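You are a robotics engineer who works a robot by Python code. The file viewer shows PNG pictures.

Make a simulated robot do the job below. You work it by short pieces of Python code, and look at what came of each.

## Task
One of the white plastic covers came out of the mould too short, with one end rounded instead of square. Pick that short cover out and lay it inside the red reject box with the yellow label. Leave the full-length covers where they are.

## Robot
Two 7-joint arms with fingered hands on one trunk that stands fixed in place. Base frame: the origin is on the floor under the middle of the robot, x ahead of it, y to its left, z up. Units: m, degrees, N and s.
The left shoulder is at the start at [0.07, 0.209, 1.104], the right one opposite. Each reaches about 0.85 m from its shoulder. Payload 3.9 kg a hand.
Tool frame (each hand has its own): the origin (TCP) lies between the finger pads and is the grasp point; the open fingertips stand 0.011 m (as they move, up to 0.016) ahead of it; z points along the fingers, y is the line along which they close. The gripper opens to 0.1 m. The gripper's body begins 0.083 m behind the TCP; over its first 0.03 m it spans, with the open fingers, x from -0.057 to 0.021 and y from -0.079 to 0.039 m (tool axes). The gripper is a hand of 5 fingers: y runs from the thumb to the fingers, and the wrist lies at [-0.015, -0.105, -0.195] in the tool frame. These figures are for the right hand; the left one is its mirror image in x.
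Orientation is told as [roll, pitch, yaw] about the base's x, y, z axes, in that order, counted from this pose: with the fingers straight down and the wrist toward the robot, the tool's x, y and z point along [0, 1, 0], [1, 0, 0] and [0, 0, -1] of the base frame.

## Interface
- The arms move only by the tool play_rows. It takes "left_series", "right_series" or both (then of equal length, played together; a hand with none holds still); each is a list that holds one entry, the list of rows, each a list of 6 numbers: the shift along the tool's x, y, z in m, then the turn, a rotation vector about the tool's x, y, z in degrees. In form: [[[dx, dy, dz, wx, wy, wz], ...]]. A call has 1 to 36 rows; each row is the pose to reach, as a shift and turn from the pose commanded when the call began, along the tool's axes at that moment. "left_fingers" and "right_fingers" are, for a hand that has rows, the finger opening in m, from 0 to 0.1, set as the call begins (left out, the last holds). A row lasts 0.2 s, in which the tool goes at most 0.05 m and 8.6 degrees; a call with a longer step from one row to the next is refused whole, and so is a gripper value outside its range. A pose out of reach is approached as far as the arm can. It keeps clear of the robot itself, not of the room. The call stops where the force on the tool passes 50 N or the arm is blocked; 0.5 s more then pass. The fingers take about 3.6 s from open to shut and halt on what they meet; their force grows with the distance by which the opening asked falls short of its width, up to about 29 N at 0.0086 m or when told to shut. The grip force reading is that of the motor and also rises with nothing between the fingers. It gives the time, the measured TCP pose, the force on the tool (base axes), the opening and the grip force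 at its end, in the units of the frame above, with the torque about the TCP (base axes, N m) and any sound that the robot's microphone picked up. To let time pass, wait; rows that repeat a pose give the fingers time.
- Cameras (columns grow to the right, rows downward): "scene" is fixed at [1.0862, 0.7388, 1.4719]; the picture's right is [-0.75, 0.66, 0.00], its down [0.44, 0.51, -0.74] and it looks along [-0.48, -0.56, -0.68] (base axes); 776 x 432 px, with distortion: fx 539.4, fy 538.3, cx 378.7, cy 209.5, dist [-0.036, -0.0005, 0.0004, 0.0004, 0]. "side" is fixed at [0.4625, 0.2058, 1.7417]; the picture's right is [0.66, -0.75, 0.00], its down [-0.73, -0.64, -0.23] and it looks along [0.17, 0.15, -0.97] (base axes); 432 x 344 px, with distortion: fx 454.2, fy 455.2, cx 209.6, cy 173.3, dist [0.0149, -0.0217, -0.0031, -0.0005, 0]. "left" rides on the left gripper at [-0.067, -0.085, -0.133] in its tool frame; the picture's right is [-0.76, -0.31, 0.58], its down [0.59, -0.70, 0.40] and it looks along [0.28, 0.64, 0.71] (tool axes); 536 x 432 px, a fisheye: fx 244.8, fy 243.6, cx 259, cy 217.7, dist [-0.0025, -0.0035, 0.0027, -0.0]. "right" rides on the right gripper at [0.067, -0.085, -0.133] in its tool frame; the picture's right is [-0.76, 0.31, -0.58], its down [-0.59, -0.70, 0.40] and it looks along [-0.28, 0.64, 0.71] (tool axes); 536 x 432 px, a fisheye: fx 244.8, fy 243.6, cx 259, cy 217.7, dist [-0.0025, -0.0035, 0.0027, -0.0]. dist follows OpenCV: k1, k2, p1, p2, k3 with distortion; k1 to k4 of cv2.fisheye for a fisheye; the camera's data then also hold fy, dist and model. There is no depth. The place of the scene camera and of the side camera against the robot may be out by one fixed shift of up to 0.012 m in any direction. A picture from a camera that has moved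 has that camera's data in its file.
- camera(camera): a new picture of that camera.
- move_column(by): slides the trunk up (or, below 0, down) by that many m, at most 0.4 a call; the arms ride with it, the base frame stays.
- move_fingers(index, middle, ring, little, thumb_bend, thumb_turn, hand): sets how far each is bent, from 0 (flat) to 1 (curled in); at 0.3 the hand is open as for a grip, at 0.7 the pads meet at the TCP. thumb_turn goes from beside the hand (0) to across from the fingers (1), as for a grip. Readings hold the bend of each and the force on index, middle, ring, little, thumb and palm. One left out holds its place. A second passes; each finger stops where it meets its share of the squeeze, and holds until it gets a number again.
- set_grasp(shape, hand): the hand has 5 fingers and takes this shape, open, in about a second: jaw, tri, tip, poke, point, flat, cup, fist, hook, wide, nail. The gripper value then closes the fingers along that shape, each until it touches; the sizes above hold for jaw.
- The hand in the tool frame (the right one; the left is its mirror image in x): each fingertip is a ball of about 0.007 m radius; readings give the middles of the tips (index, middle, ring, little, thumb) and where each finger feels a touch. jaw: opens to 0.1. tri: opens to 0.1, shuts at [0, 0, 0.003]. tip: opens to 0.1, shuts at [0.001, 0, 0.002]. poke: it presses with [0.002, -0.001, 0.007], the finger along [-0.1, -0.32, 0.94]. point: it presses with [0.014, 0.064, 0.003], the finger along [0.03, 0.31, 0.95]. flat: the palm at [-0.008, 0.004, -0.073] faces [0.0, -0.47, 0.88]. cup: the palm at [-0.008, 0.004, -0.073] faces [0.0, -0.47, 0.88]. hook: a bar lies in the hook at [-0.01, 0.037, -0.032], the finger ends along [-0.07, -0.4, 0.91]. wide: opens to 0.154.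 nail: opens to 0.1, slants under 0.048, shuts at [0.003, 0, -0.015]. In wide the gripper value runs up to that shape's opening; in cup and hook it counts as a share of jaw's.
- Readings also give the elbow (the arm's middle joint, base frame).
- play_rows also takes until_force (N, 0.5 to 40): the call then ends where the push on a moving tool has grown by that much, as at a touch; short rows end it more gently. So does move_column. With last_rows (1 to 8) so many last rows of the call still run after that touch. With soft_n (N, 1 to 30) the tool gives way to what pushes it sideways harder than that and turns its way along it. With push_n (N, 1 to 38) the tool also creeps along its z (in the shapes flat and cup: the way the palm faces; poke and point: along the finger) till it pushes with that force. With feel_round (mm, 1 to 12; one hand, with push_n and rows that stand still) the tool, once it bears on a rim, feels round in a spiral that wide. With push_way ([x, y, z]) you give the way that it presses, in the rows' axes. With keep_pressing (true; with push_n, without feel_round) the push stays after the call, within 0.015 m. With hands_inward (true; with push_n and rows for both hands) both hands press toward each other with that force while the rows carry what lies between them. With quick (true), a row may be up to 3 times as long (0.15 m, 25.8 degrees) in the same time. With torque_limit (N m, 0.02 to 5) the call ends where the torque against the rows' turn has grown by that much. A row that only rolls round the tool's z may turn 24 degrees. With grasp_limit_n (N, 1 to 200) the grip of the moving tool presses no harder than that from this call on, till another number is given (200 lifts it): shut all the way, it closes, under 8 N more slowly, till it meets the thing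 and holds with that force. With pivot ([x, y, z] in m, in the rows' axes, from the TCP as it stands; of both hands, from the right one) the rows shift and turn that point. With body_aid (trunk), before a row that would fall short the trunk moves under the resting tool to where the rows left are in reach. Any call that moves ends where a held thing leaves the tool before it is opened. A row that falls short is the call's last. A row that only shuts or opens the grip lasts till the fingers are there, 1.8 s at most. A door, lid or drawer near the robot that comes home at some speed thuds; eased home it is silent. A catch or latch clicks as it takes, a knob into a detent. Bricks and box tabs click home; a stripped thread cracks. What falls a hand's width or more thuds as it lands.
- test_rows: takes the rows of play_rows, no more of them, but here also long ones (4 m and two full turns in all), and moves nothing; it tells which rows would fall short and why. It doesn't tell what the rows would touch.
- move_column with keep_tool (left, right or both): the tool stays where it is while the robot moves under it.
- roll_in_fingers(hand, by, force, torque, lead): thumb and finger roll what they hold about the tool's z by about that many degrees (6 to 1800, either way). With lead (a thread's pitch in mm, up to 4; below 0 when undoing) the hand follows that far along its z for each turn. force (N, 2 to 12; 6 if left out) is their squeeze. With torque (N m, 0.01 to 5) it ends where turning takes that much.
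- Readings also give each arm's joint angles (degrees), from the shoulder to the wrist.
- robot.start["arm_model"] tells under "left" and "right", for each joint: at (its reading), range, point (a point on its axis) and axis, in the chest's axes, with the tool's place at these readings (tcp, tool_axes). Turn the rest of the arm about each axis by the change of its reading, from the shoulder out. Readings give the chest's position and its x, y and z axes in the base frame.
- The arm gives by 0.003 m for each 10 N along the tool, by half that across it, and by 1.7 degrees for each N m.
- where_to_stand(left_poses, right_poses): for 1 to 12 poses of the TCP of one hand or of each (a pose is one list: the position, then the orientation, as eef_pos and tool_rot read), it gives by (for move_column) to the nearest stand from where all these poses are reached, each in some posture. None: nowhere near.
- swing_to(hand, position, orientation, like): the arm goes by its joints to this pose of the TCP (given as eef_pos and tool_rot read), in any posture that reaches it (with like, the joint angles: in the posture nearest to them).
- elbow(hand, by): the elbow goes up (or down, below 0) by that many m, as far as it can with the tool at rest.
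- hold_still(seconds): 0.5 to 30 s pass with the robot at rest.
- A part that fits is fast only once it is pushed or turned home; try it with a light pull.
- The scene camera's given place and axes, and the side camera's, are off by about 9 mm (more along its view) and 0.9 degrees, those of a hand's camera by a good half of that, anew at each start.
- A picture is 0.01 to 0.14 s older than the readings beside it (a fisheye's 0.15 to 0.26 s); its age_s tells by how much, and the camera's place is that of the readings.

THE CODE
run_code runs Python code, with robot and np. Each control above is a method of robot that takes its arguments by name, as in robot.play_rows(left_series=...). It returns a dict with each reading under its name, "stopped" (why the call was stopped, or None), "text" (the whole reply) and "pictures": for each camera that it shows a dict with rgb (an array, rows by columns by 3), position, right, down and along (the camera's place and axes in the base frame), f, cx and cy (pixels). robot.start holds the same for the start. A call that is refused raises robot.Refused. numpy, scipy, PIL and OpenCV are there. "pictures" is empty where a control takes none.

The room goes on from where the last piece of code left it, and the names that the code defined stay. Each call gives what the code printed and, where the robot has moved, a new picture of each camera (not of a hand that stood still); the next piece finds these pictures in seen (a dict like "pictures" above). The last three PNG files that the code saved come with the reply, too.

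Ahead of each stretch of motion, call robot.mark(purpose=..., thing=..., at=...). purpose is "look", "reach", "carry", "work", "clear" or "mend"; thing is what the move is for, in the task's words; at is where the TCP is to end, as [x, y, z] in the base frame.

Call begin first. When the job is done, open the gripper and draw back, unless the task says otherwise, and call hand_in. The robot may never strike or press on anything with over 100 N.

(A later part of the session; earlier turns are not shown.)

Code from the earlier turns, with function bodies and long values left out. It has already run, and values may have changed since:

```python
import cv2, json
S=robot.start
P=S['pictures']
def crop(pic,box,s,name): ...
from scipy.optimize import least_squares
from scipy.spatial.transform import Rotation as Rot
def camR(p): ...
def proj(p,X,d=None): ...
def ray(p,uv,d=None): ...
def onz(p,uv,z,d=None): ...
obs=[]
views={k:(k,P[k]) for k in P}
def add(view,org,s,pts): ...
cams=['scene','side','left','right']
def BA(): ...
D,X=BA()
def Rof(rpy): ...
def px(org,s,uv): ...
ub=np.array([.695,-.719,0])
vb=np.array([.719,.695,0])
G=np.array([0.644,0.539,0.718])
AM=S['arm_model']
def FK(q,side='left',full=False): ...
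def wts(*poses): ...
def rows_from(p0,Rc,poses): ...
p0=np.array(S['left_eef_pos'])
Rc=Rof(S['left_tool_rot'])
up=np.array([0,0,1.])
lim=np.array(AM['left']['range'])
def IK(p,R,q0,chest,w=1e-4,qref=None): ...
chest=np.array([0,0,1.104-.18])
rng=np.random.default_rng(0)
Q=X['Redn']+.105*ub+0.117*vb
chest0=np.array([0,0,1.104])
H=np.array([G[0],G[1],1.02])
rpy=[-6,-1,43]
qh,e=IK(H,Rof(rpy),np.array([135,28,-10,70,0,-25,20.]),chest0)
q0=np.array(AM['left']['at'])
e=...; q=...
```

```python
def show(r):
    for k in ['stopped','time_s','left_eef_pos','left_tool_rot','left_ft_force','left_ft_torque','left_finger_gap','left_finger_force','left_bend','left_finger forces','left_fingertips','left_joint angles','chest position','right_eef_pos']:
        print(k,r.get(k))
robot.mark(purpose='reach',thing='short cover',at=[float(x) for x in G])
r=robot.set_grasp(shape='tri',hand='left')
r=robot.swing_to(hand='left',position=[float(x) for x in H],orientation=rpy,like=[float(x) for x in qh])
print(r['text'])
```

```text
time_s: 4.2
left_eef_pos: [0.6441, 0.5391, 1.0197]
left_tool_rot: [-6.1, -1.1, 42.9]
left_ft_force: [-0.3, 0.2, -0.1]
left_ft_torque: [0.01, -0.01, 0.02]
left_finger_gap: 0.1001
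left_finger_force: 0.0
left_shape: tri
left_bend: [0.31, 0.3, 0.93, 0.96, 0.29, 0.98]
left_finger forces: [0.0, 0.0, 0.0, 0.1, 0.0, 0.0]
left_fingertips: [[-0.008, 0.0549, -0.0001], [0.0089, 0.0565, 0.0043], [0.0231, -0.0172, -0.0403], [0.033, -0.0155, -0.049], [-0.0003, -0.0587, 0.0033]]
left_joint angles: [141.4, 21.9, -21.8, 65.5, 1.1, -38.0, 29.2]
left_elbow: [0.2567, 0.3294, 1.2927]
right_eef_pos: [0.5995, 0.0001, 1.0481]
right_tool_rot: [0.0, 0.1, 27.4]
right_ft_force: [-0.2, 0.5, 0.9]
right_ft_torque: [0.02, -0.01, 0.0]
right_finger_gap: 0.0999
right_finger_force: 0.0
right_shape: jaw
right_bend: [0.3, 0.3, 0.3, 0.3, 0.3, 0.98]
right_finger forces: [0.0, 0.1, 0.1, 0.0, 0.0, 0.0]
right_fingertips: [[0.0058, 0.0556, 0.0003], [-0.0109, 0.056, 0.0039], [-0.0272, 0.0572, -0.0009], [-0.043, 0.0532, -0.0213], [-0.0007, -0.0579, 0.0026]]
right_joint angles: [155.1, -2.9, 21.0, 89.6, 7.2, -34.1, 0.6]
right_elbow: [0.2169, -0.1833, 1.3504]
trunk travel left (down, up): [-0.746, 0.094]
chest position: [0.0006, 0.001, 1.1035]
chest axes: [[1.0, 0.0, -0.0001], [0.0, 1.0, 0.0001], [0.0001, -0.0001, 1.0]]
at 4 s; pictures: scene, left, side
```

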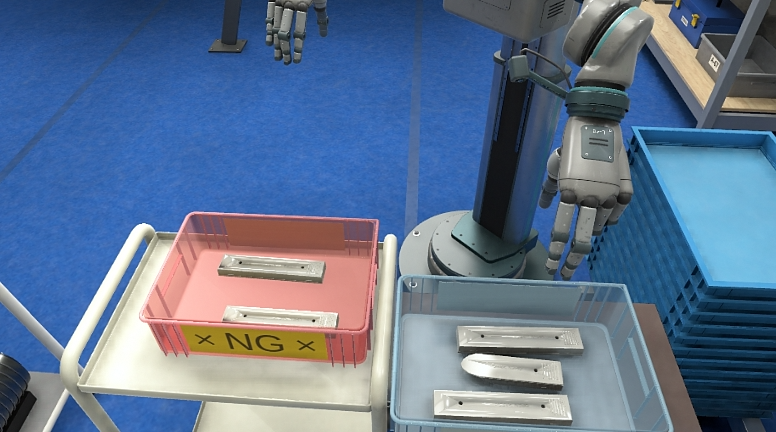

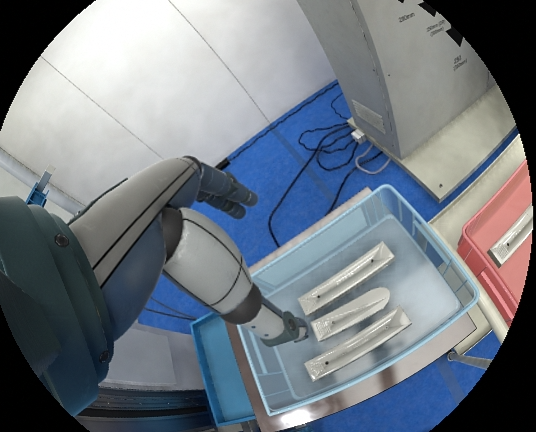

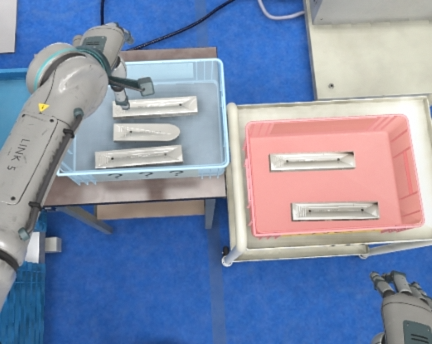

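```python
V1=dict(seen); r1=r
p0=H.copy();Rc=Rof(rpy)
for rp,u in [((0,0),.1),((-4,0),.1),((-6,-1),.105),((-6,-3),.105),((-8,-2),.105),((-10,-3),.105)]:
    Q=X['Redn']+u*ub+0.117*vb; Q[2]=0.699
    dz=0.19
    Rg=Rof([*rp,43]);Rq=Rof([*rp,44])
    poses=[(G+up*dz,Rg),(G+up*(dz+.125),Rg),(Q+up*(dz+.13),Rq),(Q+up*dz,Rq)]
    w=Q+Rq@[.015,-.105,-.195]
    t=robot.test_rows(left_series=[rows_from(p0,Rc,poses)])
    print(rp,u,np.hypot(w[0]-.07,w[1]-.209).round(3),t['text'])
crop(V1['left'],(280,225,430,395),6,'a.png')
crop(V1['scene'],(490,30,660,300),4,'b.png')
for n in X:
    if n[0] in 'ABS': print(n,((proj(V1['left'],X[n],D['left'])[0]+.5-[280,225])*6).round(0))
```

```text
(0, 0) 0.1 0.625 left hand would fall short: row 3 (row 3: the arm is stretched; short by 0.014 m and 0.0 degrees; another posture of the arm reaches the last pose; with body_aid the robot looks for a place from which the rows are in reach)
left fingertips at the last pose, as now bent (base frame): [[0.823, 0.237, 0.889], [0.812, 0.251, 0.885], [0.749, 0.21, 0.93], [0.744, 0.218, 0.938], [0.736, 0.165, 0.886]]
(-4, 0) 0.1 0.615 every row is in reach
left fingertips at the last pose, as now bent (base frame): [[0.823, 0.237, 0.89], [0.813, 0.251, 0.884], [0.747, 0.212, 0.928], [0.742, 0.221, 0.936], [0.736, 0.164, 0.886]]
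(-6, -1) 0.105 0.611 every row is in reach
left fingertips at the last pose, as now bent (base frame): [[0.826, 0.234, 0.891], [0.816, 0.247, 0.885], [0.749, 0.209, 0.927], [0.743, 0.218, 0.934], [0.74, 0.161, 0.885]]
(-6, -3) 0.105 0.607 every row is in reach
left fingertips at the last pose, as now bent (base frame): [[0.826, 0.234, 0.893], [0.816, 0.247, 0.887], [0.748, 0.208, 0.926], [0.742, 0.217, 0.933], [0.74, 0.161, 0.883]]
(-8, -2) 0.105 0.604 every row is in reach
left fingertips at the last pose, as now bent (base frame): [[0.826, 0.234, 0.892], [0.816, 0.247, 0.886], [0.748, 0.21, 0.926], [0.742, 0.218, 0.932], [0.74, 0.161, 0.884]]
(-10, -3) 0.105 0.597 every row is in reach
left fingertips at the last pose, as now bent (base frame): [[0.826, 0.234, 0.893], [0.817, 0.247, 0.886], [0.746, 0.21, 0.924], [0.74, 0.219, 0.931], [0.74, 0.161, 0.883]]
Afl [ 92. 446.]
Afr [604.  96.]
Ahl [219. 432.]
Ahr [541. 214.]
Anl [142. 550.]
Anr [675. 189.]
Bfl [133. 835.]
Bfr [708. 478.]
Bhl [272. 832.]
Bhr [633. 613.]
Bnl [184. 945.]
Bnr [783. 589.]
Sfl [171. 590.]
Sh [311. 586.]
Snl [220. 708.]
St [646. 392.]
at 4 s; pictures: scene, side, a.png, b.png
```

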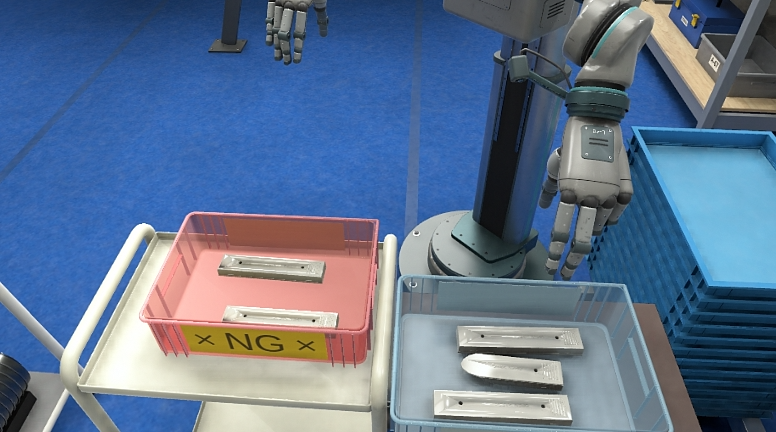

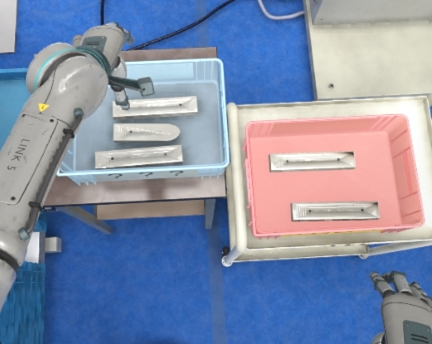

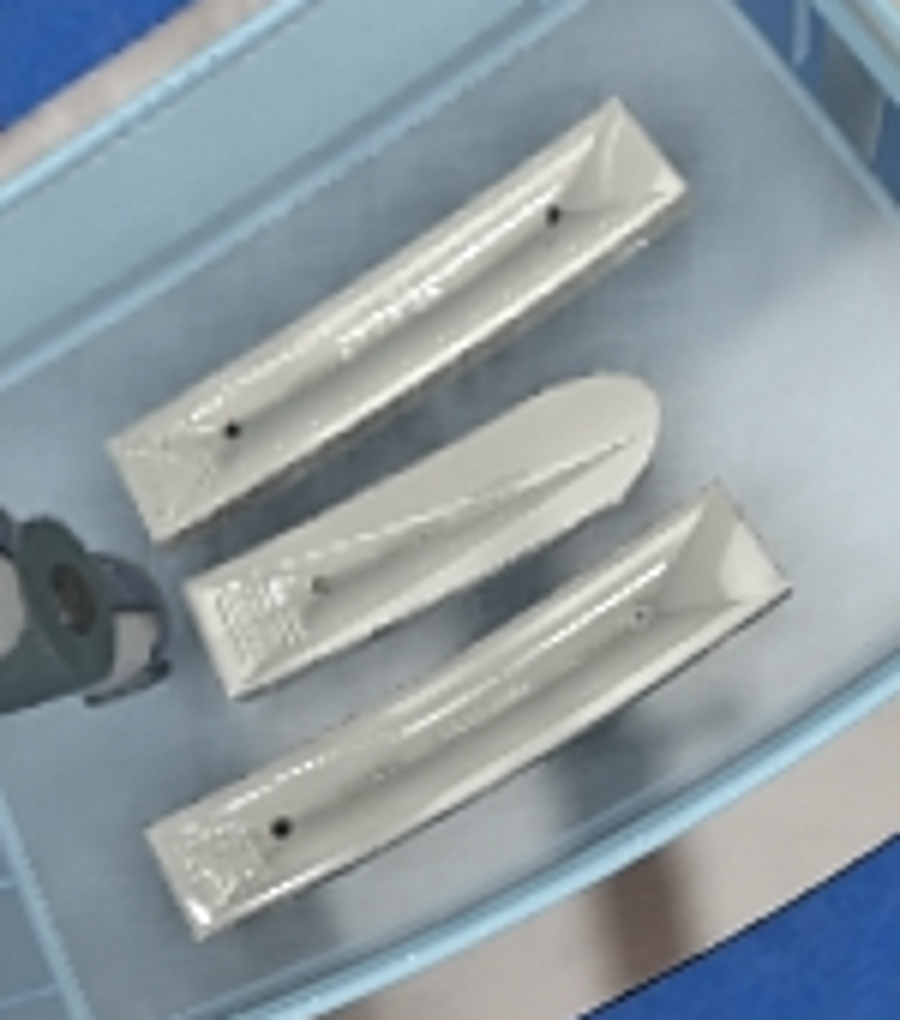

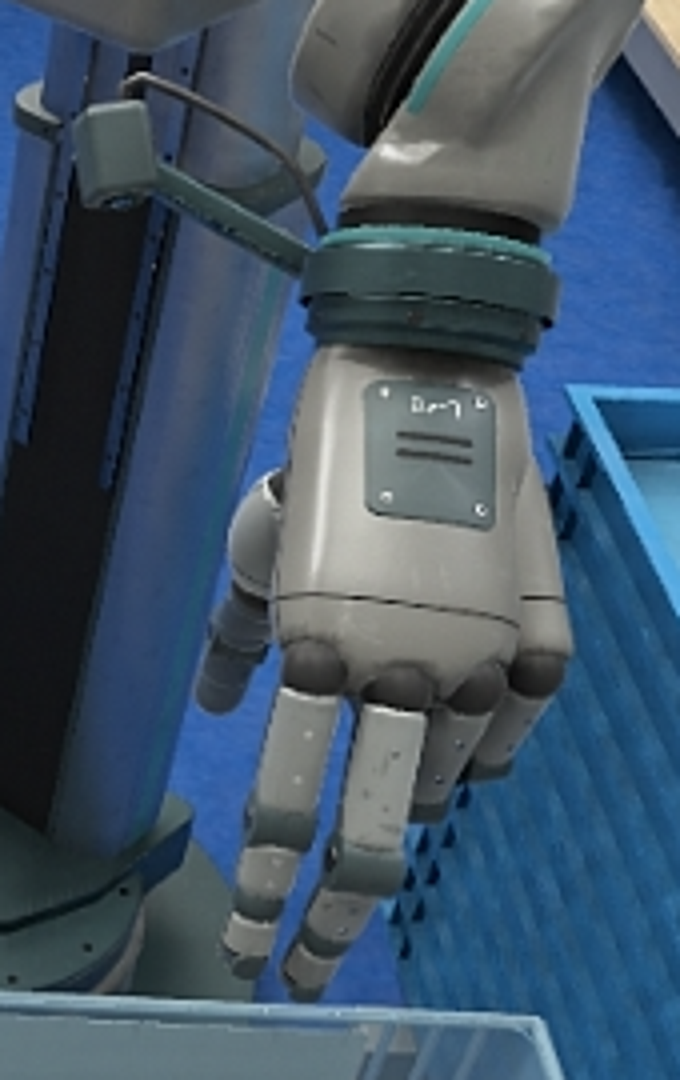

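```python
views['l1']=('left',V1['left'])
add('l1',(280,225),6,dict(Afl=(107,443),Afr=(615,96),Ahl=(232,430),Ahr=(553,215),Anl=(157,542),Anr=(686,186),Bfl=(145,831),Bfr=(716,481),Bhl=(281,828),Bhr=(641,614),Bnl=(197,938),Bnr=(792,587),Sfl=(183,584),Sh=(320,585),Snl=(235,699),St=(653,392)))
robot.mark(purpose='reach',thing='short cover',at=[float(x) for x in G])
r=robot.move_column(by=-0.19); show(r)
D,X=BA()
```

```text
stopped None
time_s 7.0
left_eef_pos [0.6444, 0.5393, 0.8309]
left_tool_rot [-6.1, -1.2, 42.9]
left_ft_force [1.1, -0.5, 0.6]
left_ft_torque [-0.02, 0.0, 0.03]
left_finger_gap 0.1001
left_finger_force 0.0
left_bend [0.31, 0.3, 0.93, 0.96, 0.29, 0.98]
left_finger forces [0.1, 0.1, 0.0, 0.1, 0.0, 0.1]
left_fingertips [[-0.008, 0.0549, -0.0001], [0.0089, 0.0565, 0.0043], [0.0231, -0.0172, -0.0403], [0.033, -0.0155, -0.049], [-0.0003, -0.0587, 0.0033]]
left_joint angles [141.4, 22.0, -21.7, 65.3, 1.0, -38.1, 29.3]
chest position [-0.0009, -0.0007, 0.9132]
right_eef_pos [0.5986, -0.0007, 0.8604]
Afl [0.653  0.6452 0.7192] [0.64  0.644 0.727] [0.0013 0.0011 0.0042]
Afr [0.7946 0.5077 0.7197] [0.78  0.507 0.728] [0.0019 0.0017 0.004 ]
Ahl [0.6669 0.6042 0.7208] [0.654 0.603 0.73 ] [0.0014 0.0012 0.0041]
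Ahr [0.7528 0.5205 0.7215] [0.739 0.519 0.732] [0.0017 0.0016 0.004 ]
Anl [0.6252 0.6173 0.7187] [0.612 0.616 0.726] [0.0013 0.0011 0.0042]
Anr [0.767  0.4801 0.7205] [0.752 0.479 0.729] [0.0018 0.0017 0.004 ]
Bfl [0.5382 0.5885 0.7184] [0.526 0.588 0.727] [0.0012 0.0012 0.0042]
Bfr [0.6817 0.4532 0.7198] [0.668 0.453 0.729] [0.0017 0.0018 0.004 ]
Bhl [0.5531 0.5477 0.7203] [0.54  0.547 0.729] [0.0013 0.0013 0.0041]
Bhr [0.6402 0.4652 0.7205] [0.627 0.465 0.73 ] [0.0016 0.0017 0.004 ]
Bnl [0.5116 0.5604 0.7199] [0.494 0.563 0.719] [0.0014 0.0013 0.0044]
Bnr [0.6547 0.4239 0.718 ] [0.64  0.425 0.722] [0.0017 0.0019 0.0041]
Cfl [0.808  0.2879 0.7008] [0.774 0.281 0.736] [0.0029 0.0028 0.0054]
Cfr [0.943  0.1454 0.7022] [0.891 0.144 0.752] [0.0042 0.0034 0.0061]
Chl [0.8197 0.2473 0.7033] [0.802 0.249 0.708] [0.0025 0.0028 0.0041]
Chr [0.9028 0.1611 0.7044] [0.883 0.154 0.687] [0.0029 0.0033 0.0044]
Cnl [0.7778 0.2613 0.7007] [0.76  0.263 0.706] [0.0023 0.0027 0.004 ]
Cnr [0.915  0.1195 0.7024] [0.897 0.122 0.706] [0.0031 0.0034 0.0042]
Dfl [0.7505 0.1771 0.7021] [0.727 0.171 0.689] [0.0025 0.0031 0.0043]
Dfr [0.8844 0.0308 0.7009] [0.864 0.019 0.682] [0.0032 0.0039 0.0046]
Dhl [0.7641 0.1349 0.7028] [0.74  0.128 0.688] [0.0026 0.0033 0.0044]
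Dhr [0.8452 0.0472 0.7035] [0.824 0.037 0.686] [0.0031 0.0038 0.0045]
Dnl [0.723  0.1505 0.7012] [0.698 0.144 0.688] [0.0025 0.0032 0.0044]
Dnr [0.8559 0.0071 0.7021] [ 0.835 -0.005  0.683] [0.0032 0.004  0.0046]
Redn [0.6267 0.1938 0.7789] [0.61  0.195 0.786] [0.0021 0.0026 0.0036]
Rimnl [0.4463 0.581  0.795 ] [0.429 0.581 0.81 ] [0.0012 0.0012 0.004 ]
Sfl [0.6156 0.6044 0.7176] [0.602 0.603 0.725] [0.0013 0.0012 0.0042]
Sh [0.6273 0.5609 0.7207] [0.615 0.56  0.73 ] [0.0013 0.0013 0.0041]
Snl [0.5848 0.5764 0.7179] [0.572 0.575 0.726] [0.0013 0.0012 0.0042]
St [0.7039 0.4773 0.7193] [0.69  0.477 0.728] [0.0017 0.0017 0.004 ]
Tabnr [0.6635 0.2996 0.6972] [0.642 0.3   0.717] [0.002  0.0024 0.0042]
scene [-0.0019  0.0069  0.0055] [-0.18 -0.36  0.75]
side [ 0.01   -0.0051  0.0247] [ 0.84  0.78 -0.81]
left [-0.0033 -0.0022 -0.0002] [-0.22 -0.17  0.2 ]
right [ 0.0018  0.0021 -0.0005] [-0.54  0.47  0.1 ]
rms 0.21048878959906522 []
at 7 s; pictures: scene, right, left, side
```

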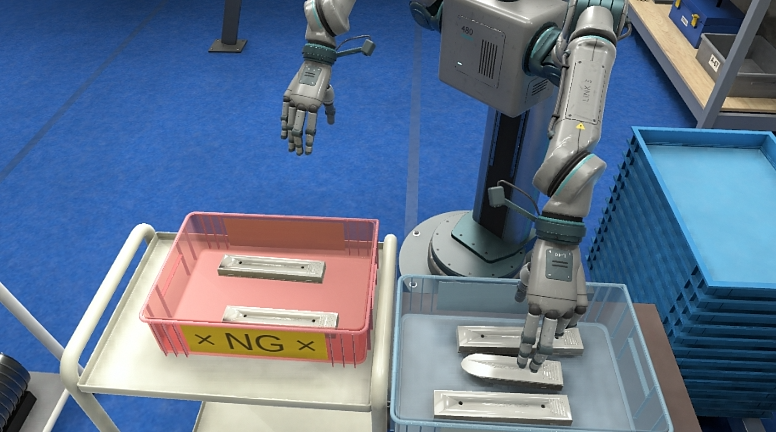

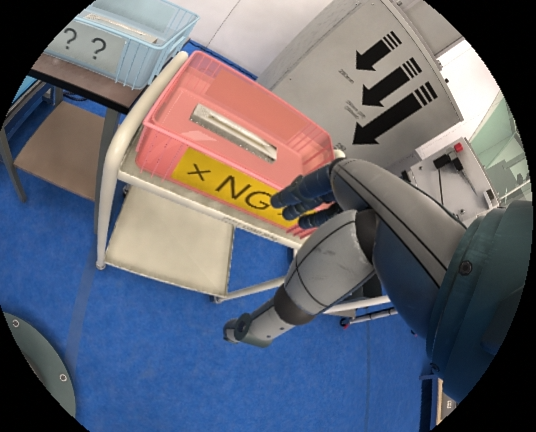

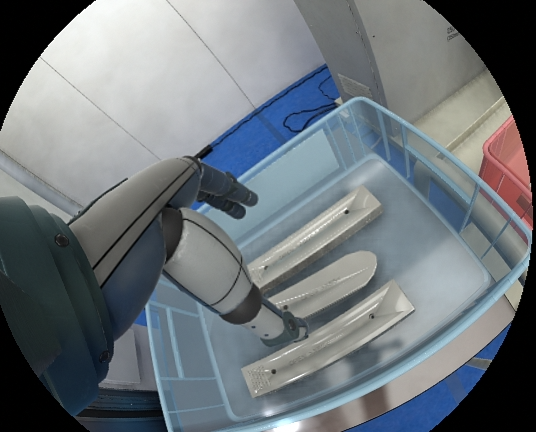

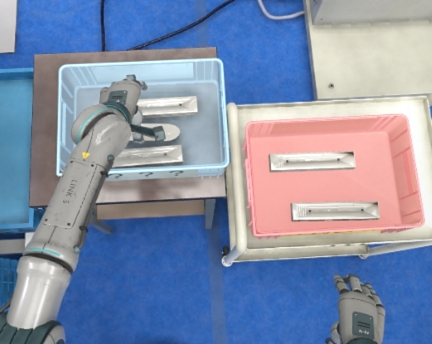

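```python
V2=dict(seen); r2=r
crop(V2['left'],(220,170,430,410),5,'a.png')
crop(V2['scene'],(450,280,610,430),7,'b.png')
crop(V2['right'],(120,40,300,200),6,'c.png')
def tips(r,side='left'): return np.array(r[side+'_eef_pos'])+np.array(r[side+'_fingertips'])@Rof(r[side+'_tool_rot']).T
for n in X:
    if n[0] in 'ABS': print(n,((proj(V2['left'],X[n],D['left'])[0]+.5-[220,170])*5).round(0))
    if n[0] in 'CR': print('  right',n,((proj(V2['right'],X[n],D['right'])[0]+.5-[120,40])*6).round(0))
print(((proj(V2['left'],tips(r2),D['left'])+.5-[220,170])*5).round(0))
print(((proj(V2['scene'],tips(r2),D['scene'])+.5-[450,280])*7).round(0))
```

```text
Afl [118. 504.]
Afr [744.  61.]
Ahl [261. 483.]
Ahr [667. 199.]
Anl [166. 630.]
Anr [840. 159.]
Bfl [137. 996.]
Bfr [906. 533.]
Bhl [ 303. 1009.]
Bhr [804. 724.]
Bnl [ 191. 1143.]
Bnr [1018.  687.]
  right Cfl [472. 384.]
  right Cfr [942. 649.]
  right Chl [559. 462.]
  right Chr [858. 627.]
  right Cnl [435. 448.]
  right Cnr [939. 719.]
  right Redn [147. 497.]
  right Rimnl [-674. -227.]
Sfl [197. 681.]
Sh [364. 682.]
Snl [249. 837.]
St [815. 418.]
[[ 157.  177.]
 [  97.  240.]
 [ -71.  605.]
 [-182.  614.]
 [ 397.  859.]]
[[549. 551.]
 [631. 583.]
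 [726. 143.]
 [791. 128.]
 [526. 103.]]
at 7 s; pictures: a.png, b.png, c.png
```

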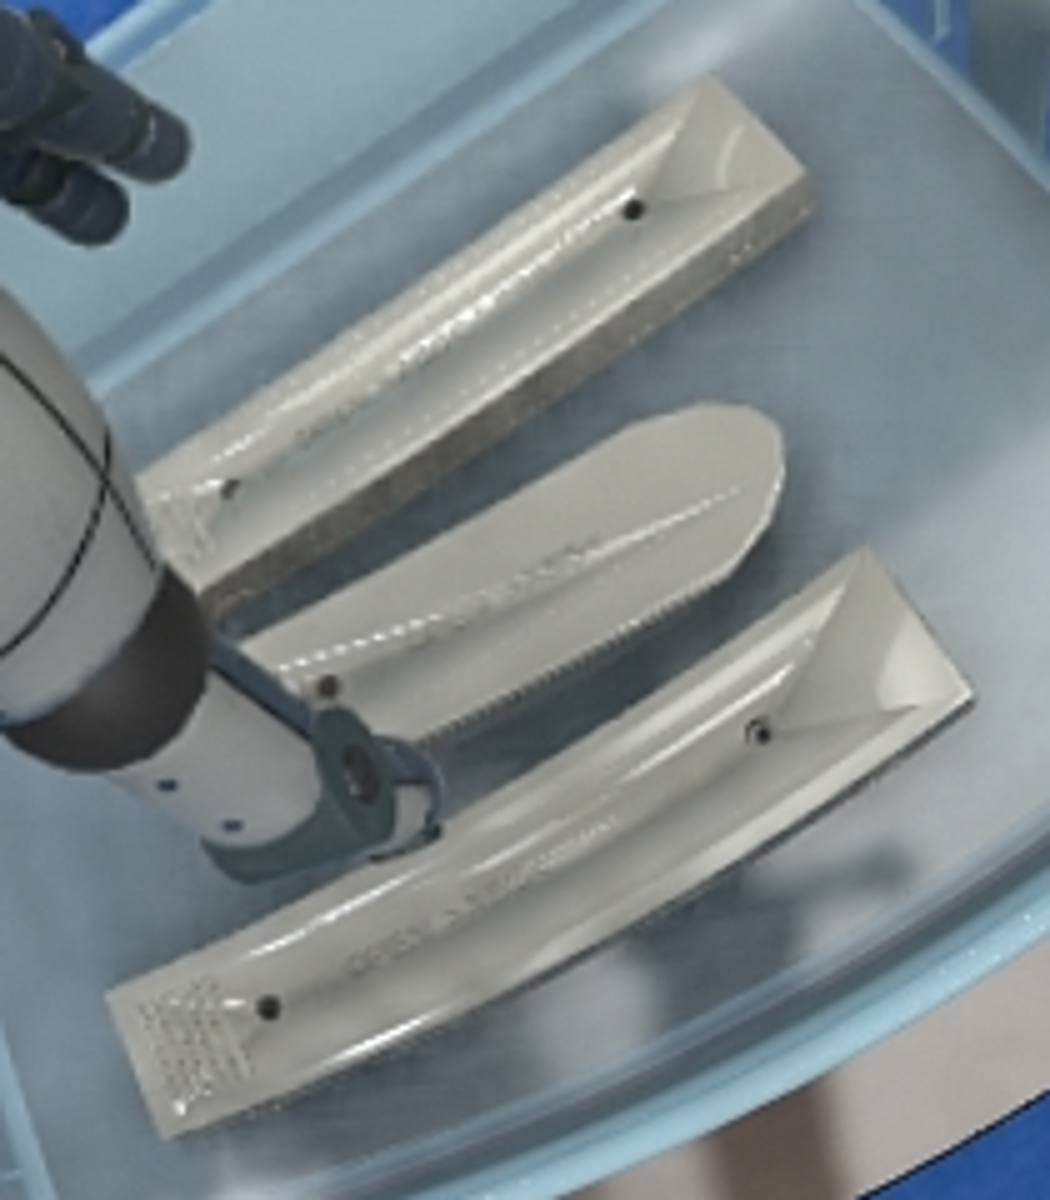

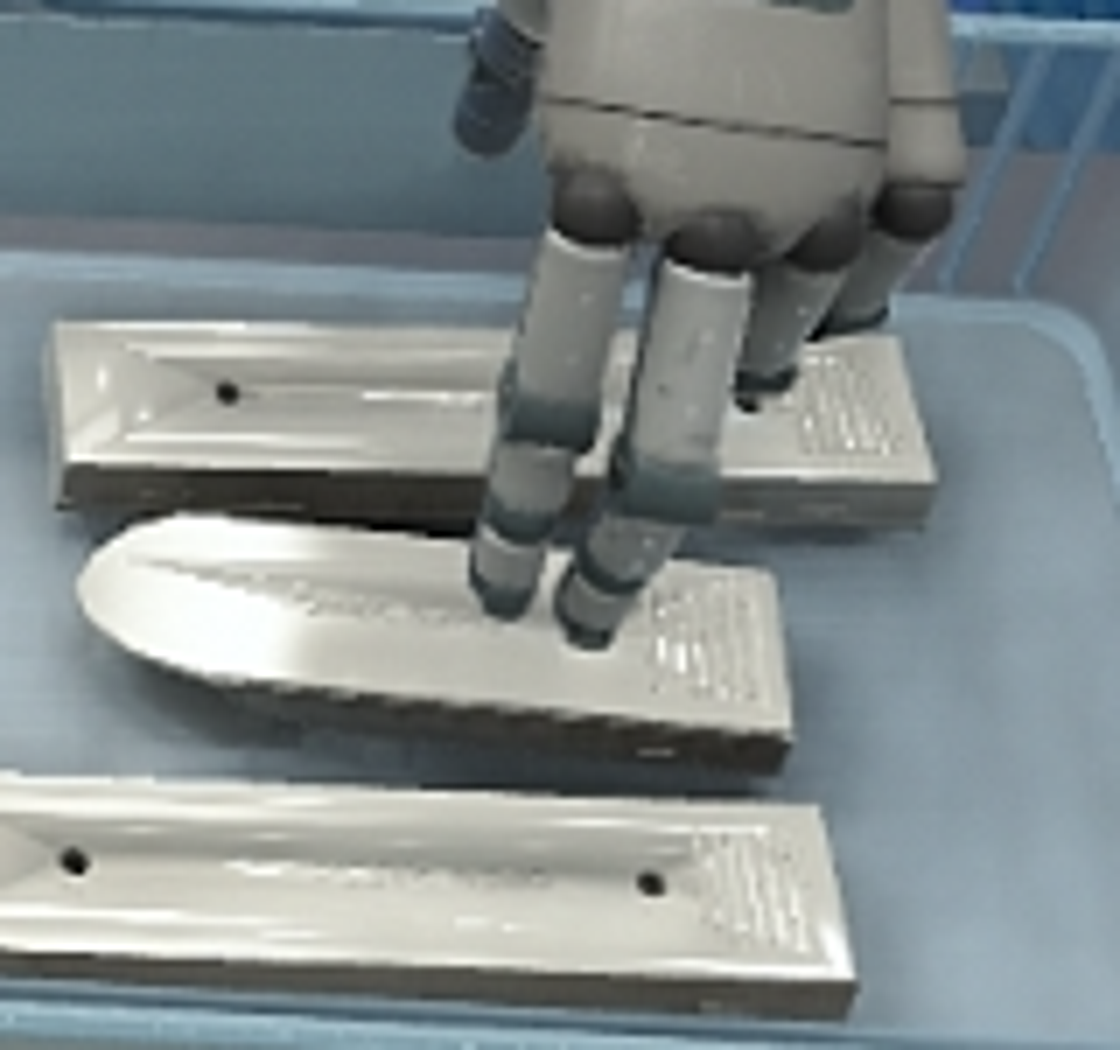

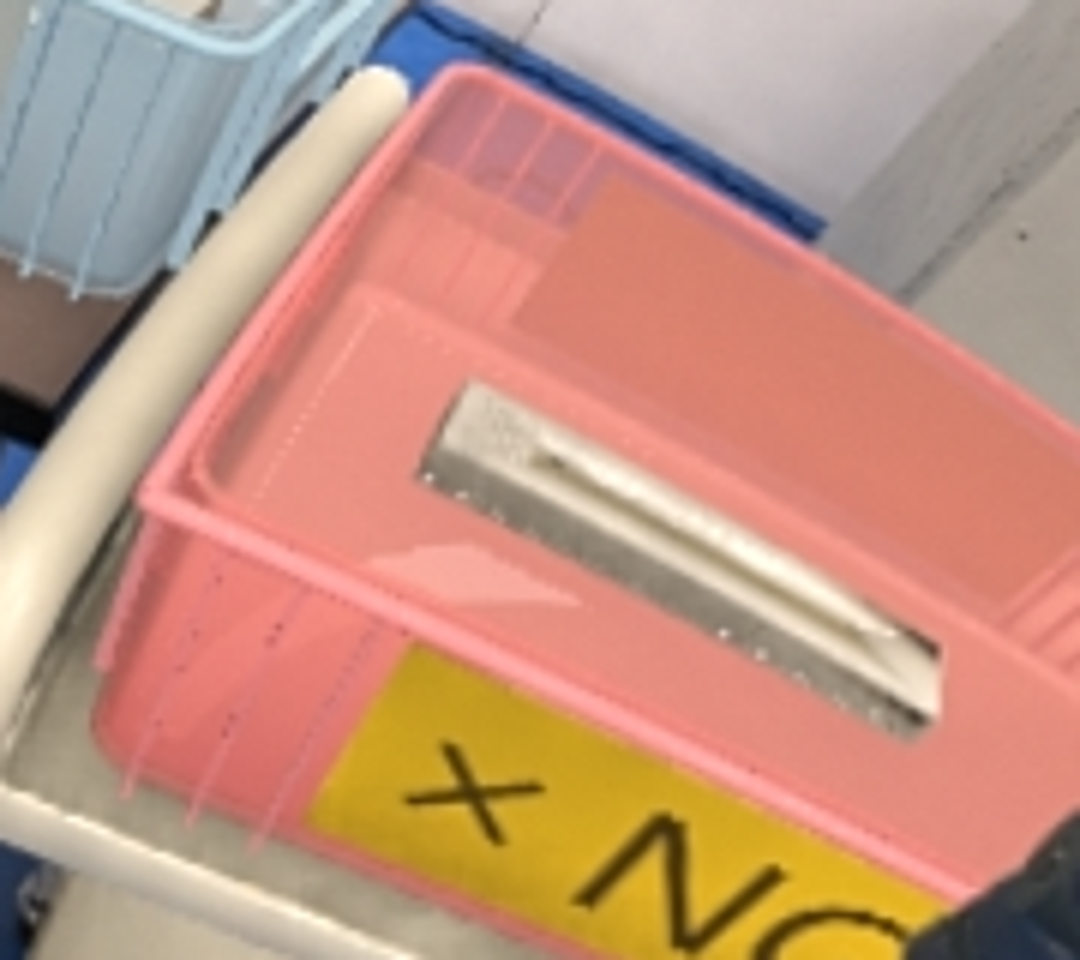

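```python
views['l2']=('left',V2['left']); views['r2']=('right',V2['right'])
add('l2',(220,170),5,dict(Afr=(709,72),Ahl=(230,489),Ahr=(632,209),Anr=(805,171),Bfl=(105,993),Bfr=(866,544),Bhl=(268,1008),Bhr=(760,731),Bnl=(164,1138),Bnr=(975,696),Sh=(327,686),St=(776,424)))
add('r2',(120,40),6,dict(Cfl=(472,380),Cfr=(943,646),Cnl=(436,443),Cnr=(937,719),Redn=(146,497)))
known=[]
t2=tips(r2);t1=tips(r1)
for i,uv in [(0,(504,586)),(1,(588,617)),(4,(487,124))]: known.append(('scene',t2[i],px((450,280),7,uv),1.0))
for i,uv in [(0,(246,960)),(1,(305,982)),(4,(217,693))]: known.append(('scene',t1[i],px((490,30),4,uv),1.0))
for i,uv in [(0,(153,146)),(1,(92,208))]: known.append(('l2',t2[i],px((220,170),5,uv),1.0))
for V,rr in ((P,S),(V1,r1),(V2,r2)):
    Rt=Rof(rr['left_tool_rot']); print((Rt.T@(V['left']['position']-np.array(rr['left_eef_pos']))).round(4),(Rt.T@V['left']['along']).round(4))
def BA(show_=lambda n:True):
    names=sorted({o[1] for o in obs}); names=[n for n in names if sum(o[1]==n for o in obs)>1]
    ob=[o for o in obs if o[1] in names]
    X0=[]
    for n in names:
        A=np.zeros((3,3));b=np.zeros(3)
        for v,m,uv in ob:
            if m==n:
                c,d=ray(views[v][1],uv);M=np.eye(3)-np.outer(d,d);A+=M;b+=M@c
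        X0.append(np.linalg.solve(A,b))
    vs=sorted({o[0] for o in ob}); ob=sorted(ob,key=lambda o:vs.index(o[0]))
    grp=[(v,[names.index(o[1]) for o in ob if o[0]==v],np.array([o[2] for o in ob if o[0]==v])) for v in vs]
    def f(x):
        D=x[:24].reshape(4,6);X=x[24:].reshape(-1,3);r=[]
        for v,idx,uv in grp: r+=list(((proj(views[v][1],X[idx],D[cams.index(views[v][0])])-uv)/0.5).ravel())
        for v,Xk,uv,sg in known: r+=list((proj(views[v][1],Xk,D[cams.index(views[v][0])])[0]-uv)/sg)
        for i in range(4): r+=list(D[i,:3]/(0.01 if i<2 else 0.004))+list(D[i,3:]/np.radians(0.6 if i<2 else 0.4))
        return np.array(r)
    s=least_squares(f,np.r_[np.zeros(24),np.ravel(X0)],loss='soft_l1',f_scale=2)
    D=dict(zip(cams,s.x[:24].reshape(4,6)));X=dict(zip(names,s.x[24:].reshape(-1,3)))
    cov=np.linalg.inv(s.jac.T@s.jac); sd=np.sqrt(np.diag(cov))[24:].reshape(-1,3)
    for n,e in zip(names,sd):
        if show_(n): print(n,X[n].round(4),e.round(4))
    for c in cams: print(c,D[c][:3].round(4),np.degrees(D[c][3:]).round(2))
    r=s.fun[:2*len(ob)].reshape(-1,2)*.5
    print('rms',np.sqrt((r**2).mean()),[(o[0],o[1],e.round(1)) for o,e in zip(ob,r) if np.hypot(*e)>1])
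    print('known',s.fun[2*len(ob):2*len(ob)+2*len(known)].round(1))
    return D,X
D,X=BA()
```

```text
[-0.0672 -0.0849 -0.1331] [0.2835 0.6407 0.7136]
[-0.0661 -0.0857 -0.1325] [0.2852 0.6405 0.7131]
[-0.0664 -0.0863 -0.1331] [0.2851 0.6408 0.7129]
Afl [0.6466 0.6469 0.7298] [0.0009 0.0008 0.0017]
Afr [0.7827 0.5099 0.7261] [0.0012 0.001  0.0017]
Ahl [0.6595 0.6063 0.7299] [0.0009 0.0007 0.0015]
Ahr [0.742  0.5229 0.7285] [0.0011 0.0009 0.0016]
Anl [0.6189 0.6199 0.7288] [0.001  0.0008 0.0017]
Anr [0.7551 0.4831 0.7266] [0.0013 0.001  0.0017]
Bfl [0.533  0.5929 0.7285] [0.001  0.0008 0.0016]
Bfr [0.6714 0.4578 0.7268] [0.0013 0.001  0.0017]
Bhl [0.5471 0.5523 0.7291] [0.0011 0.0008 0.0016]
Bhr [0.6314 0.4702 0.7283] [0.0013 0.0009 0.0017]
Bnl [0.5064 0.5653 0.7283] [0.0012 0.0009 0.0018]
Bnr [0.6449 0.4298 0.7253] [0.0014 0.0011 0.0019]
Cfl [0.7944 0.2934 0.7065] [0.0023 0.0019 0.0026]
Cfr [0.9254 0.151  0.7071] [0.0031 0.0022 0.003 ]
Chl [0.8052 0.2533 0.7089] [0.002  0.0017 0.0021]
Chr [0.886  0.1672 0.709 ] [0.0024 0.0022 0.0026]
Cnl [0.7643 0.2675 0.7067] [0.0019 0.0016 0.0019]
Cnr [0.8977 0.1255 0.7062] [0.0025 0.0021 0.0022]
Dfl [0.7364 0.1849 0.7073] [0.0022 0.0019 0.0025]
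Dfr [0.8666 0.0388 0.7047] [0.0028 0.0026 0.0029]
Dhl [0.7493 0.1431 0.7076] [0.0024 0.0021 0.0026]
Dhr [0.8281 0.0555 0.7075] [0.0027 0.0025 0.0028]
Dnl [0.709  0.159  0.7063] [0.0023 0.002  0.0026]
Dnr [0.8382 0.0158 0.7058] [0.0028 0.0026 0.003 ]
Redn [0.6151 0.2025 0.7832] [0.002  0.0017 0.002 ]
Rimnl [0.4422 0.5856 0.8023] [0.0012 0.0009 0.0017]
Sfl [0.6092 0.6073 0.7274] [0.001  0.0008 0.0017]
Sh [0.62   0.5643 0.7295] [0.001  0.0008 0.0015]
Snl [0.5785 0.5801 0.7272] [0.0011 0.0008 0.0017]
St [0.6938 0.4811 0.7268] [0.0012 0.0009 0.0016]
Tabnr [0.6524 0.308  0.7002] [0.002  0.0014 0.0026]
scene [ 0.0051 -0.0014  0.019 ] [-0.44  0.09  1.04]
side [ 0.0027 -0.0052  0.0323] [0.72 0.54 0.03]
left [ 0.0041 -0.0003 -0.0051] [-0.09 -1.43  1.99]
right [-0.0094 -0.0051 -0.0087] [-1.11  0.38  0.68]
rms 0.3693311097798328 [('l1', 'Ahr', array([-1.1, -0. ])), ('l1', 'Anr', array([-1. ,  0.4])), ('l1', 'Bnr', array([-1.1, -0.2])), ('l2', 'Afr', array([ 0.4, -1.3])), ('l2', 'Anr', array([ 0.3, -1.2])), ('left', 'Ahl', array([1., 0.])), ('left', 'Ahr', array([0.9, 1.3])), ('left', 'Afr', array([0.8, 0.8]))]
known [-0.   0.6 -0.1  0.7 -0.9  0.8  0.7 -0.5  0.5 -0.1 -0.1 -0.4 -2.7  5.2
 -1.4  5.7]
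at 7 s; pictures: none, as the robot has not moved
```

```python
c=robot.camera(camera='left')['pictures']['left']
a=cv2.cvtColor(c['rgb'],cv2.COLOR_RGB2GRAY)[170:410,310:430].astype(np.float32);b=cv2.cvtColor(V2['left']['rgb'],cv2.COLOR_RGB2GRAY)[170:410,310:430].astype(np.float32)
print(cv2.phaseCorrelate(a,b),c['position'],V2['left']['position'])
print('nominal tips',((proj(V2['left'],tips(r2))+.5-[220,170])*5).round(0)[[0,1,4]])
allobs=list(obs); allknown=list(known)
for drop in (['left'],['l1'],['l2'],['tips']):
    obs=[o for o in allobs if o[0] not in drop]
    known=[k for k in allknown if not ('tips' in drop and k[0]=='l2')]
    print('--- drop',drop); BA(lambda n:n in('Sh','St','Chl'))
obs=allobs; known=allknown
```

```text
((-0.001015252679160028, 0.011195137304056857), 0.997440140247345) [0.6144 0.4406 0.9685] [0.6144 0.4406 0.9685]
nominal tips [[134. 168.]
 [ 74. 232.]
 [366. 850.]]
--- drop ['left']
Chl [0.8091 0.2542 0.7034] [0.0017 0.0017 0.002 ]
Sh [0.6154 0.5649 0.7246] [0.0008 0.001  0.0014]
St [0.6924 0.4819 0.7218] [0.0009 0.001  0.0015]
scene [0.0051 0.0025 0.0107] [-0.33 -0.21 -0.  ]
side [ 0.0107 -0.0054  0.0257] [ 0.61  0.13 -1.02]
left [ 0.0076  0.0025 -0.0087] [-0.47 -2.59  1.09]
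right [-0.0045  0.0008 -0.004 ] [-0.38  0.02  0.05]
rms 0.21164757573230014 []
known [-1.4 -0.3 -1.7 -0.  -0.9  0.9  0.2 -0.7 -0.2 -0.1  1.   0.6 -1.4  0.4
  0.1  0.6]
--- drop ['l1']
Chl [0.8107 0.2515 0.7039] [0.0017 0.0016 0.002 ]
Sh [0.6167 0.5632 0.7229] [0.0008 0.0009 0.0013]
St [0.694  0.4801 0.7212] [0.0009 0.0009 0.0014]
scene [0.0087 0.0001 0.0097] [-0.43 -0.52  0.37]
side [ 0.0081 -0.0032  0.024 ] [ 0.69  0.42 -1.12]
left [-0.0017  0.0018 -0.0066] [-0.66 -0.27  0.2 ]
right [-0.0027  0.0026 -0.0045] [-0.35  0.17 -0.05]
rms 0.18230331714140355 []
known [-0.3 -0.4 -0.5 -0.2  0.1  0.6  0.2 -0.6 -0.2 -0.1  1.   0.5 -0.3 -0.1
  0.3  0. ]
--- drop ['l2']
Chl [0.809  0.2505 0.7079] [0.0019 0.002  0.0021]
Sh [0.6217 0.5633 0.7255] [0.0011 0.0009 0.0017]
St [0.6962 0.4797 0.7238] [0.0012 0.0012 0.0018]
scene [ 0.0095 -0.0068  0.0157] [-0.82 -0.36  1.42]
side [ 0.001  -0.0065  0.0288] [ 0.64  0.83 -0.21]
left [-0.0026  0.0042  0.0002] [ 0.23 -0.4   1.08]
right [-0.0062 -0.0016 -0.0078] [-0.88  0.51  0.45]
rms 0.2521597310884841 []
known [ 1.2 -0.4  1.1 -0.4  0.5 -0.3  0.5 -0.3  0.3 -0.   0.1 -0.5  0.6  0.4
  1.   1.2]
--- drop ['tips']
Chl [0.812  0.2529 0.7125] [0.0021 0.002  0.0024]
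Sh [0.6241 0.5636 0.732 ] [0.0011 0.0008 0.0021]
St [0.6988 0.4807 0.7299] [0.0013 0.0011 0.0021]
scene [ 0.0099 -0.0019  0.012 ] [-0.45 -0.54  0.98]
side [ 0.0047 -0.0057  0.0272] [ 0.92  0.68 -0.42]
left [ 0.0064 -0.0069 -0.0068] [-0.41 -1.93  1.65]
right [-0.002  -0.0053 -0.0074] [-0.73  0.41  0.42]
rms 0.3283800119241438 [('l2', 'Afr', array([ 0.3, -1.2])), ('l2', 'Anr', array([ 0.2, -1. ])), ('left', 'Ahr', array([0.8, 1.2])), ('left', 'Afr', array([0.7, 0.7])), ('left', 'Rimnl', array([-1. ,  0.3])), ('side', 'Rimnl', array([0.7, 0.9]))]
known [ 1.  -0.   0.9  0.1  0.8  0.7  0.5 -0.4  0.2  0.   0.7  0.3]
at 7 s; pictures: none, as the robot has not moved
```

```python
obs=[o for o in allobs if o[0]!='l1']
D,X=BA()
e0=(X['Sfl']+X['Snl'])/2
zt=0.7208
far=[onz(V2['left'],px((220,170),5,uv),zt,D['left']) for uv in [(243,640),(430,541),(625,431)]]
near=[onz(V2['left'],px((220,170),5,uv),zt,D['left']) for uv in [(420,738),(560,668),(720,580)]]
print(np.round(far,4),np.round(near,4))
us=X['St']-e0;us[2]=0;L=np.linalg.norm(us);us/=L;vs_=np.array([-us[1],us[0],0]);print(L,np.degrees(np.arctan2(vs_[1],vs_[0])))
def sv(p): return np.round([(p-e0)@us,(p-e0)@vs_,p[2]],4)
for p in far+near: print(sv(p))
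for n in ['Sfl','Snl','Sh','Anl','Anr','Bfl','Bfr']: print(n,sv(X[n]))
hs=np.linspace(0,.03,61)
for n,view,cam,t in [('Anr',V2['left'],'left',px((220,170),5,(815,211))),('Cnl',V2['right'],'right',px((120,40),6,(418,482))),('Cnr',V2['right'],'right',px((120,40),6,(915,743))),('Sfl',V2['scene'],'scene',px((450,280),7,(783,777))),('Bfl',V2['scene'],'scene',px((450,280),7,(926,529)))]:
    e=[np.linalg.norm(proj(view,X[n]-[0,0,h],D[cam])[0]-t) for h in hs]; print(n,hs[np.argmin(e)],min(e))
print([sv(t) for t in tips(r2)])
```

```text
Afl [0.6416 0.6476 0.7218] [0.0009 0.0009 0.0015]
Afr [0.7837 0.5112 0.721 ] [0.0009 0.001  0.0014]
Ahl [0.6559 0.6066 0.7229] [0.0007 0.0009 0.0013]
Ahr [0.742  0.5236 0.7232] [0.0008 0.0009 0.0013]
Anl [0.6136 0.6195 0.7209] [0.0009 0.0009 0.0015]
Anr [0.7562 0.4833 0.7216] [0.0009 0.001  0.0014]
Bfl [0.5276 0.5903 0.7211] [0.0009 0.001  0.0014]
Bfr [0.6717 0.4559 0.7211] [0.0009 0.001  0.0015]
Bhl [0.5427 0.5495 0.7225] [0.0009 0.001  0.0014]
Bhr [0.6303 0.4679 0.7223] [0.0009 0.001  0.0015]
Bnl [0.5011 0.5619 0.7213] [0.0011 0.0011 0.0017]
Bnr [0.6449 0.4268 0.7196] [0.001  0.0011 0.0018]
Cfl [0.7982 0.2917 0.7029] [0.0019 0.0018 0.0024]
Cfr [0.9335 0.1507 0.7036] [0.0028 0.002  0.0029]
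Chl [0.8107 0.2515 0.7039] [0.0017 0.0016 0.002 ]
Chr [0.8942 0.1659 0.7045] [0.002  0.0021 0.0025]
Cnl [0.7689 0.2654 0.7021] [0.0015 0.0015 0.0017]
Cnr [0.9066 0.1244 0.702 ] [0.0021 0.002  0.0021]
Dfl [0.7422 0.181  0.7023] [0.0018 0.0019 0.0025]
Dfr [0.8767 0.0358 0.7005] [0.0024 0.0025 0.0029]
Dhl [0.756  0.139  0.7029] [0.002  0.0021 0.0026]
Dhr [0.8375 0.052  0.7032] [0.0023 0.0024 0.0028]
Dnl [0.7149 0.1543 0.7014] [0.0019 0.002  0.0026]
Dnr [0.8484 0.012  0.7016] [0.0024 0.0026 0.0029]
Redn [0.6187 0.1968 0.7794] [0.0016 0.0017 0.0018]
Rimnl [0.4363 0.582  0.7977] [0.0011 0.001  0.0015]
Sfl [0.6044 0.6064 0.7197] [0.0009 0.001  0.0016]
Sh [0.6167 0.5632 0.7229] [0.0008 0.0009 0.0013]
Snl [0.5736 0.5785 0.7202] [0.001  0.001  0.0015]
St [0.694  0.4801 0.7212] [0.0009 0.0009 0.0014]
Tabnr [0.6544 0.3028 0.6982] [0.0016 0.0015 0.0025]
scene [0.0087 0.0001 0.0097] [-0.43 -0.52  0.37]
side [ 0.0081 -0.0032  0.024 ] [ 0.69  0.42 -1.12]
left [-0.0017  0.0018 -0.0066] [-0.66 -0.27  0.2 ]
right [-0.0027  0.0026 -0.0045] [-0.35  0.17 -0.05]
rms 0.18230331714140355 []
known [-0.3 -0.4 -0.5 -0.2  0.1  0.6  0.2 -0.6 -0.2 -0.1  1.   0.5 -0.3 -0.1
  0.3  0. ]
[[0.6212 0.5895 0.7208]
 [0.655  0.5514 0.7208]
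 [0.6881 0.5135 0.7208]] [[0.6116 0.5388 0.7208]
 [0.634  0.5133 0.7208]
 [0.6591 0.4846 0.7208]]
0.15385251255865504 43.077045869033846
[0.0241 0.0215 0.7208]
[0.0751 0.0202 0.7208]
[0.1253 0.0185 0.7208]
[ 0.0546 -0.0201  0.7208]
[ 0.0886 -0.0212  0.7208]
[ 0.1267 -0.0224  0.7208]
Sfl [3.000e-04 2.080e-02 7.197e-01]
Snl [-3.000e-04 -2.080e-02  7.202e-01]
Sh [4.030e-02 3.000e-04 7.229e-01]
Anl [-0.003   0.0365  0.7209]
Anr [0.1939 0.0476 0.7216]
Bfl [-0.0404 -0.0462  0.7211]
Bfr [ 0.1562 -0.0329  0.7211]
Anr 0.0195 0.5087083289723396
Cnl 0.0165 0.8048267308380651
Cnr 0.0145 0.6548652851739295
Sfl 0.0155 0.8015858013658773
Bfl 0.018000000000000002 1.4255931154901433
[array([0.0848, 0.059 , 0.833 ]), array([0.0685, 0.0608, 0.8269]), array([ 0.0494, -0.0137,  0.8681]), array([ 0.0386, -0.0121,  0.8758]), array([ 0.0771, -0.0544,  0.8264])]
at 7 s; pictures: none, as the robot has not moved
```

```python
def ease(n):
    t=np.arange(1,n+1)/n; return t*t*(3-2*t)
def line(r,p,rpy_,n,eased=True):
    p0=np.array(r['left_eef_pos']);Rc=Rof(r['left_tool_rot']);w=Rot.from_matrix(Rc.T@Rof(rpy_)).as_rotvec()
    ts=ease(n) if eased else np.arange(1,n+1)/n
    return rows_from(p0,Rc,[(p0+(np.array(p)-p0)*t,Rc@Rot.from_rotvec(w*t).as_matrix()) for t in ts])
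G=e0+0.070*us+0.0005*vs_;G[2]=0.7165
rpyG=[-4,0,42]
robot.mark(purpose='reach',thing='short cover',at=[float(x) for x in G])
r=robot.play_rows(left_series=[line(r2,[G[0],G[1],0.742],rpyG,10)],left_fingers=0.047); show(r)
print([sv(t) for t in tips(r)])
```

```text
stopped None
time_s 9.4
left_eef_pos [0.6349, 0.5404, 0.7403]
left_tool_rot [-4.1, 0.3, 41.9]
left_ft_force [1.0, -0.3, 0.4]
left_ft_torque [0.02, -0.01, -0.01]
left_finger_gap 0.0476
left_finger_force 0.1
left_bend [0.51, 0.52, 0.94, 0.96, 0.51, 1.0]
left_finger forces [0.0, 0.0, 0.0, 0.0, 0.1, 0.0]
left_fingertips [[-0.0081, 0.0313, 0.0044], [0.0099, 0.0298, 0.0043], [0.0231, -0.0172, -0.0403], [0.0344, -0.0162, -0.0487], [-0.0001, -0.0324, 0.0031]]
left_joint angles [134.2, 23.6, -21.0, 69.3, -1.5, -27.4, 25.6]
chest position [-0.0008, -0.0006, 0.9132]
right_eef_pos [0.5981, -0.0003, 0.8588]
[array([0.0784, 0.0291, 0.7363]), array([0.0604, 0.028 , 0.7351]), array([ 0.0431, -0.0185,  0.7789]), array([ 0.0313, -0.0172,  0.7865]), array([ 0.069 , -0.0344,  0.7374])]
at 9 s; pictures: scene, left, side
```

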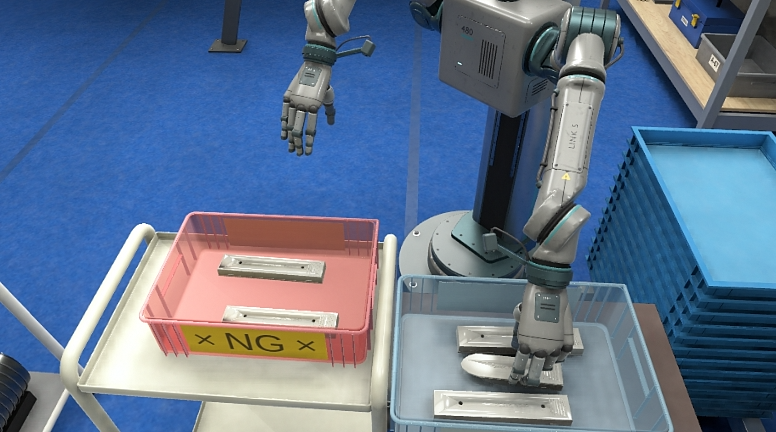

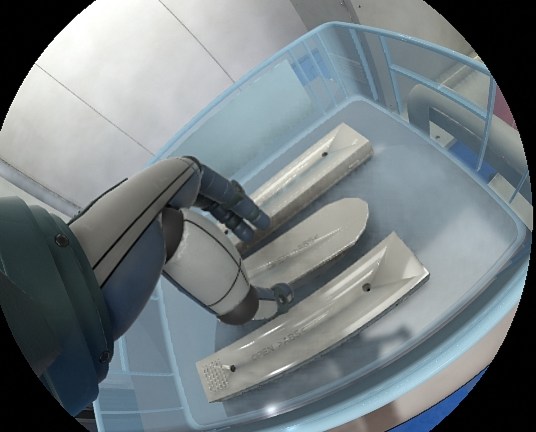

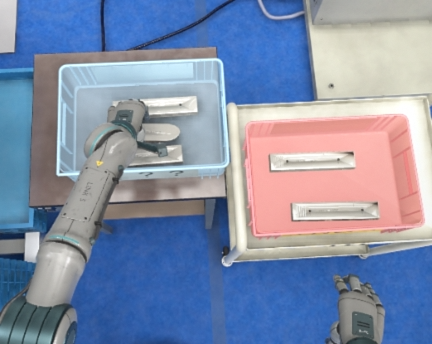

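```python
r3=r; cc=robot.camera(camera='left'); V3=dict(seen); V3['left']=cc['pictures']['left']
print(cc['text'][:600]); print(V3['left']['position'],seen['left']['position'])
crop(V3['left'],(180,110,440,410),4,'a.png')
crop(V3['scene'],(450,300,610,430),7,'b.png')
for n in X:
    if n[0] in 'ABS': print(n,((proj(V3['left'],X[n],D['left'])[0]+.5-[180,110])*4).round(0))
print(((proj(V3['left'],tips(r3),D['left'])+.5-[180,110])*4).round(0))
print(((proj(V3['scene'],tips(r3),D['scene'])+.5-[450,300])*7).round(0))
```

```text
taken
[0.612  0.4417 0.8776] [0.612  0.4417 0.8776]
Afl [ 52. 528.]
Afr [648.  48.]
Ahl [173. 494.]
Ahr [572. 175.]
Anl [ 85. 649.]
Anr [751. 121.]
Bfl [  52. 1022.]
Bfr [854. 492.]
Bhl [ 200. 1045.]
Bhr [743. 720.]
Bnl [ 105. 1179.]
Bnr [1000.  666.]
Sfl [111. 699.]
Sh [259. 689.]
Snl [150. 861.]
St [739. 371.]
[[326. 457.]
 [261. 513.]
 [ 97. 698.]
 [  8. 714.]
 [403. 758.]]
[[442. 565.]
 [526. 570.]
 [626. 273.]
 [691. 263.]
 [465. 309.]]
at 9 s; pictures: a.png, b.png
```

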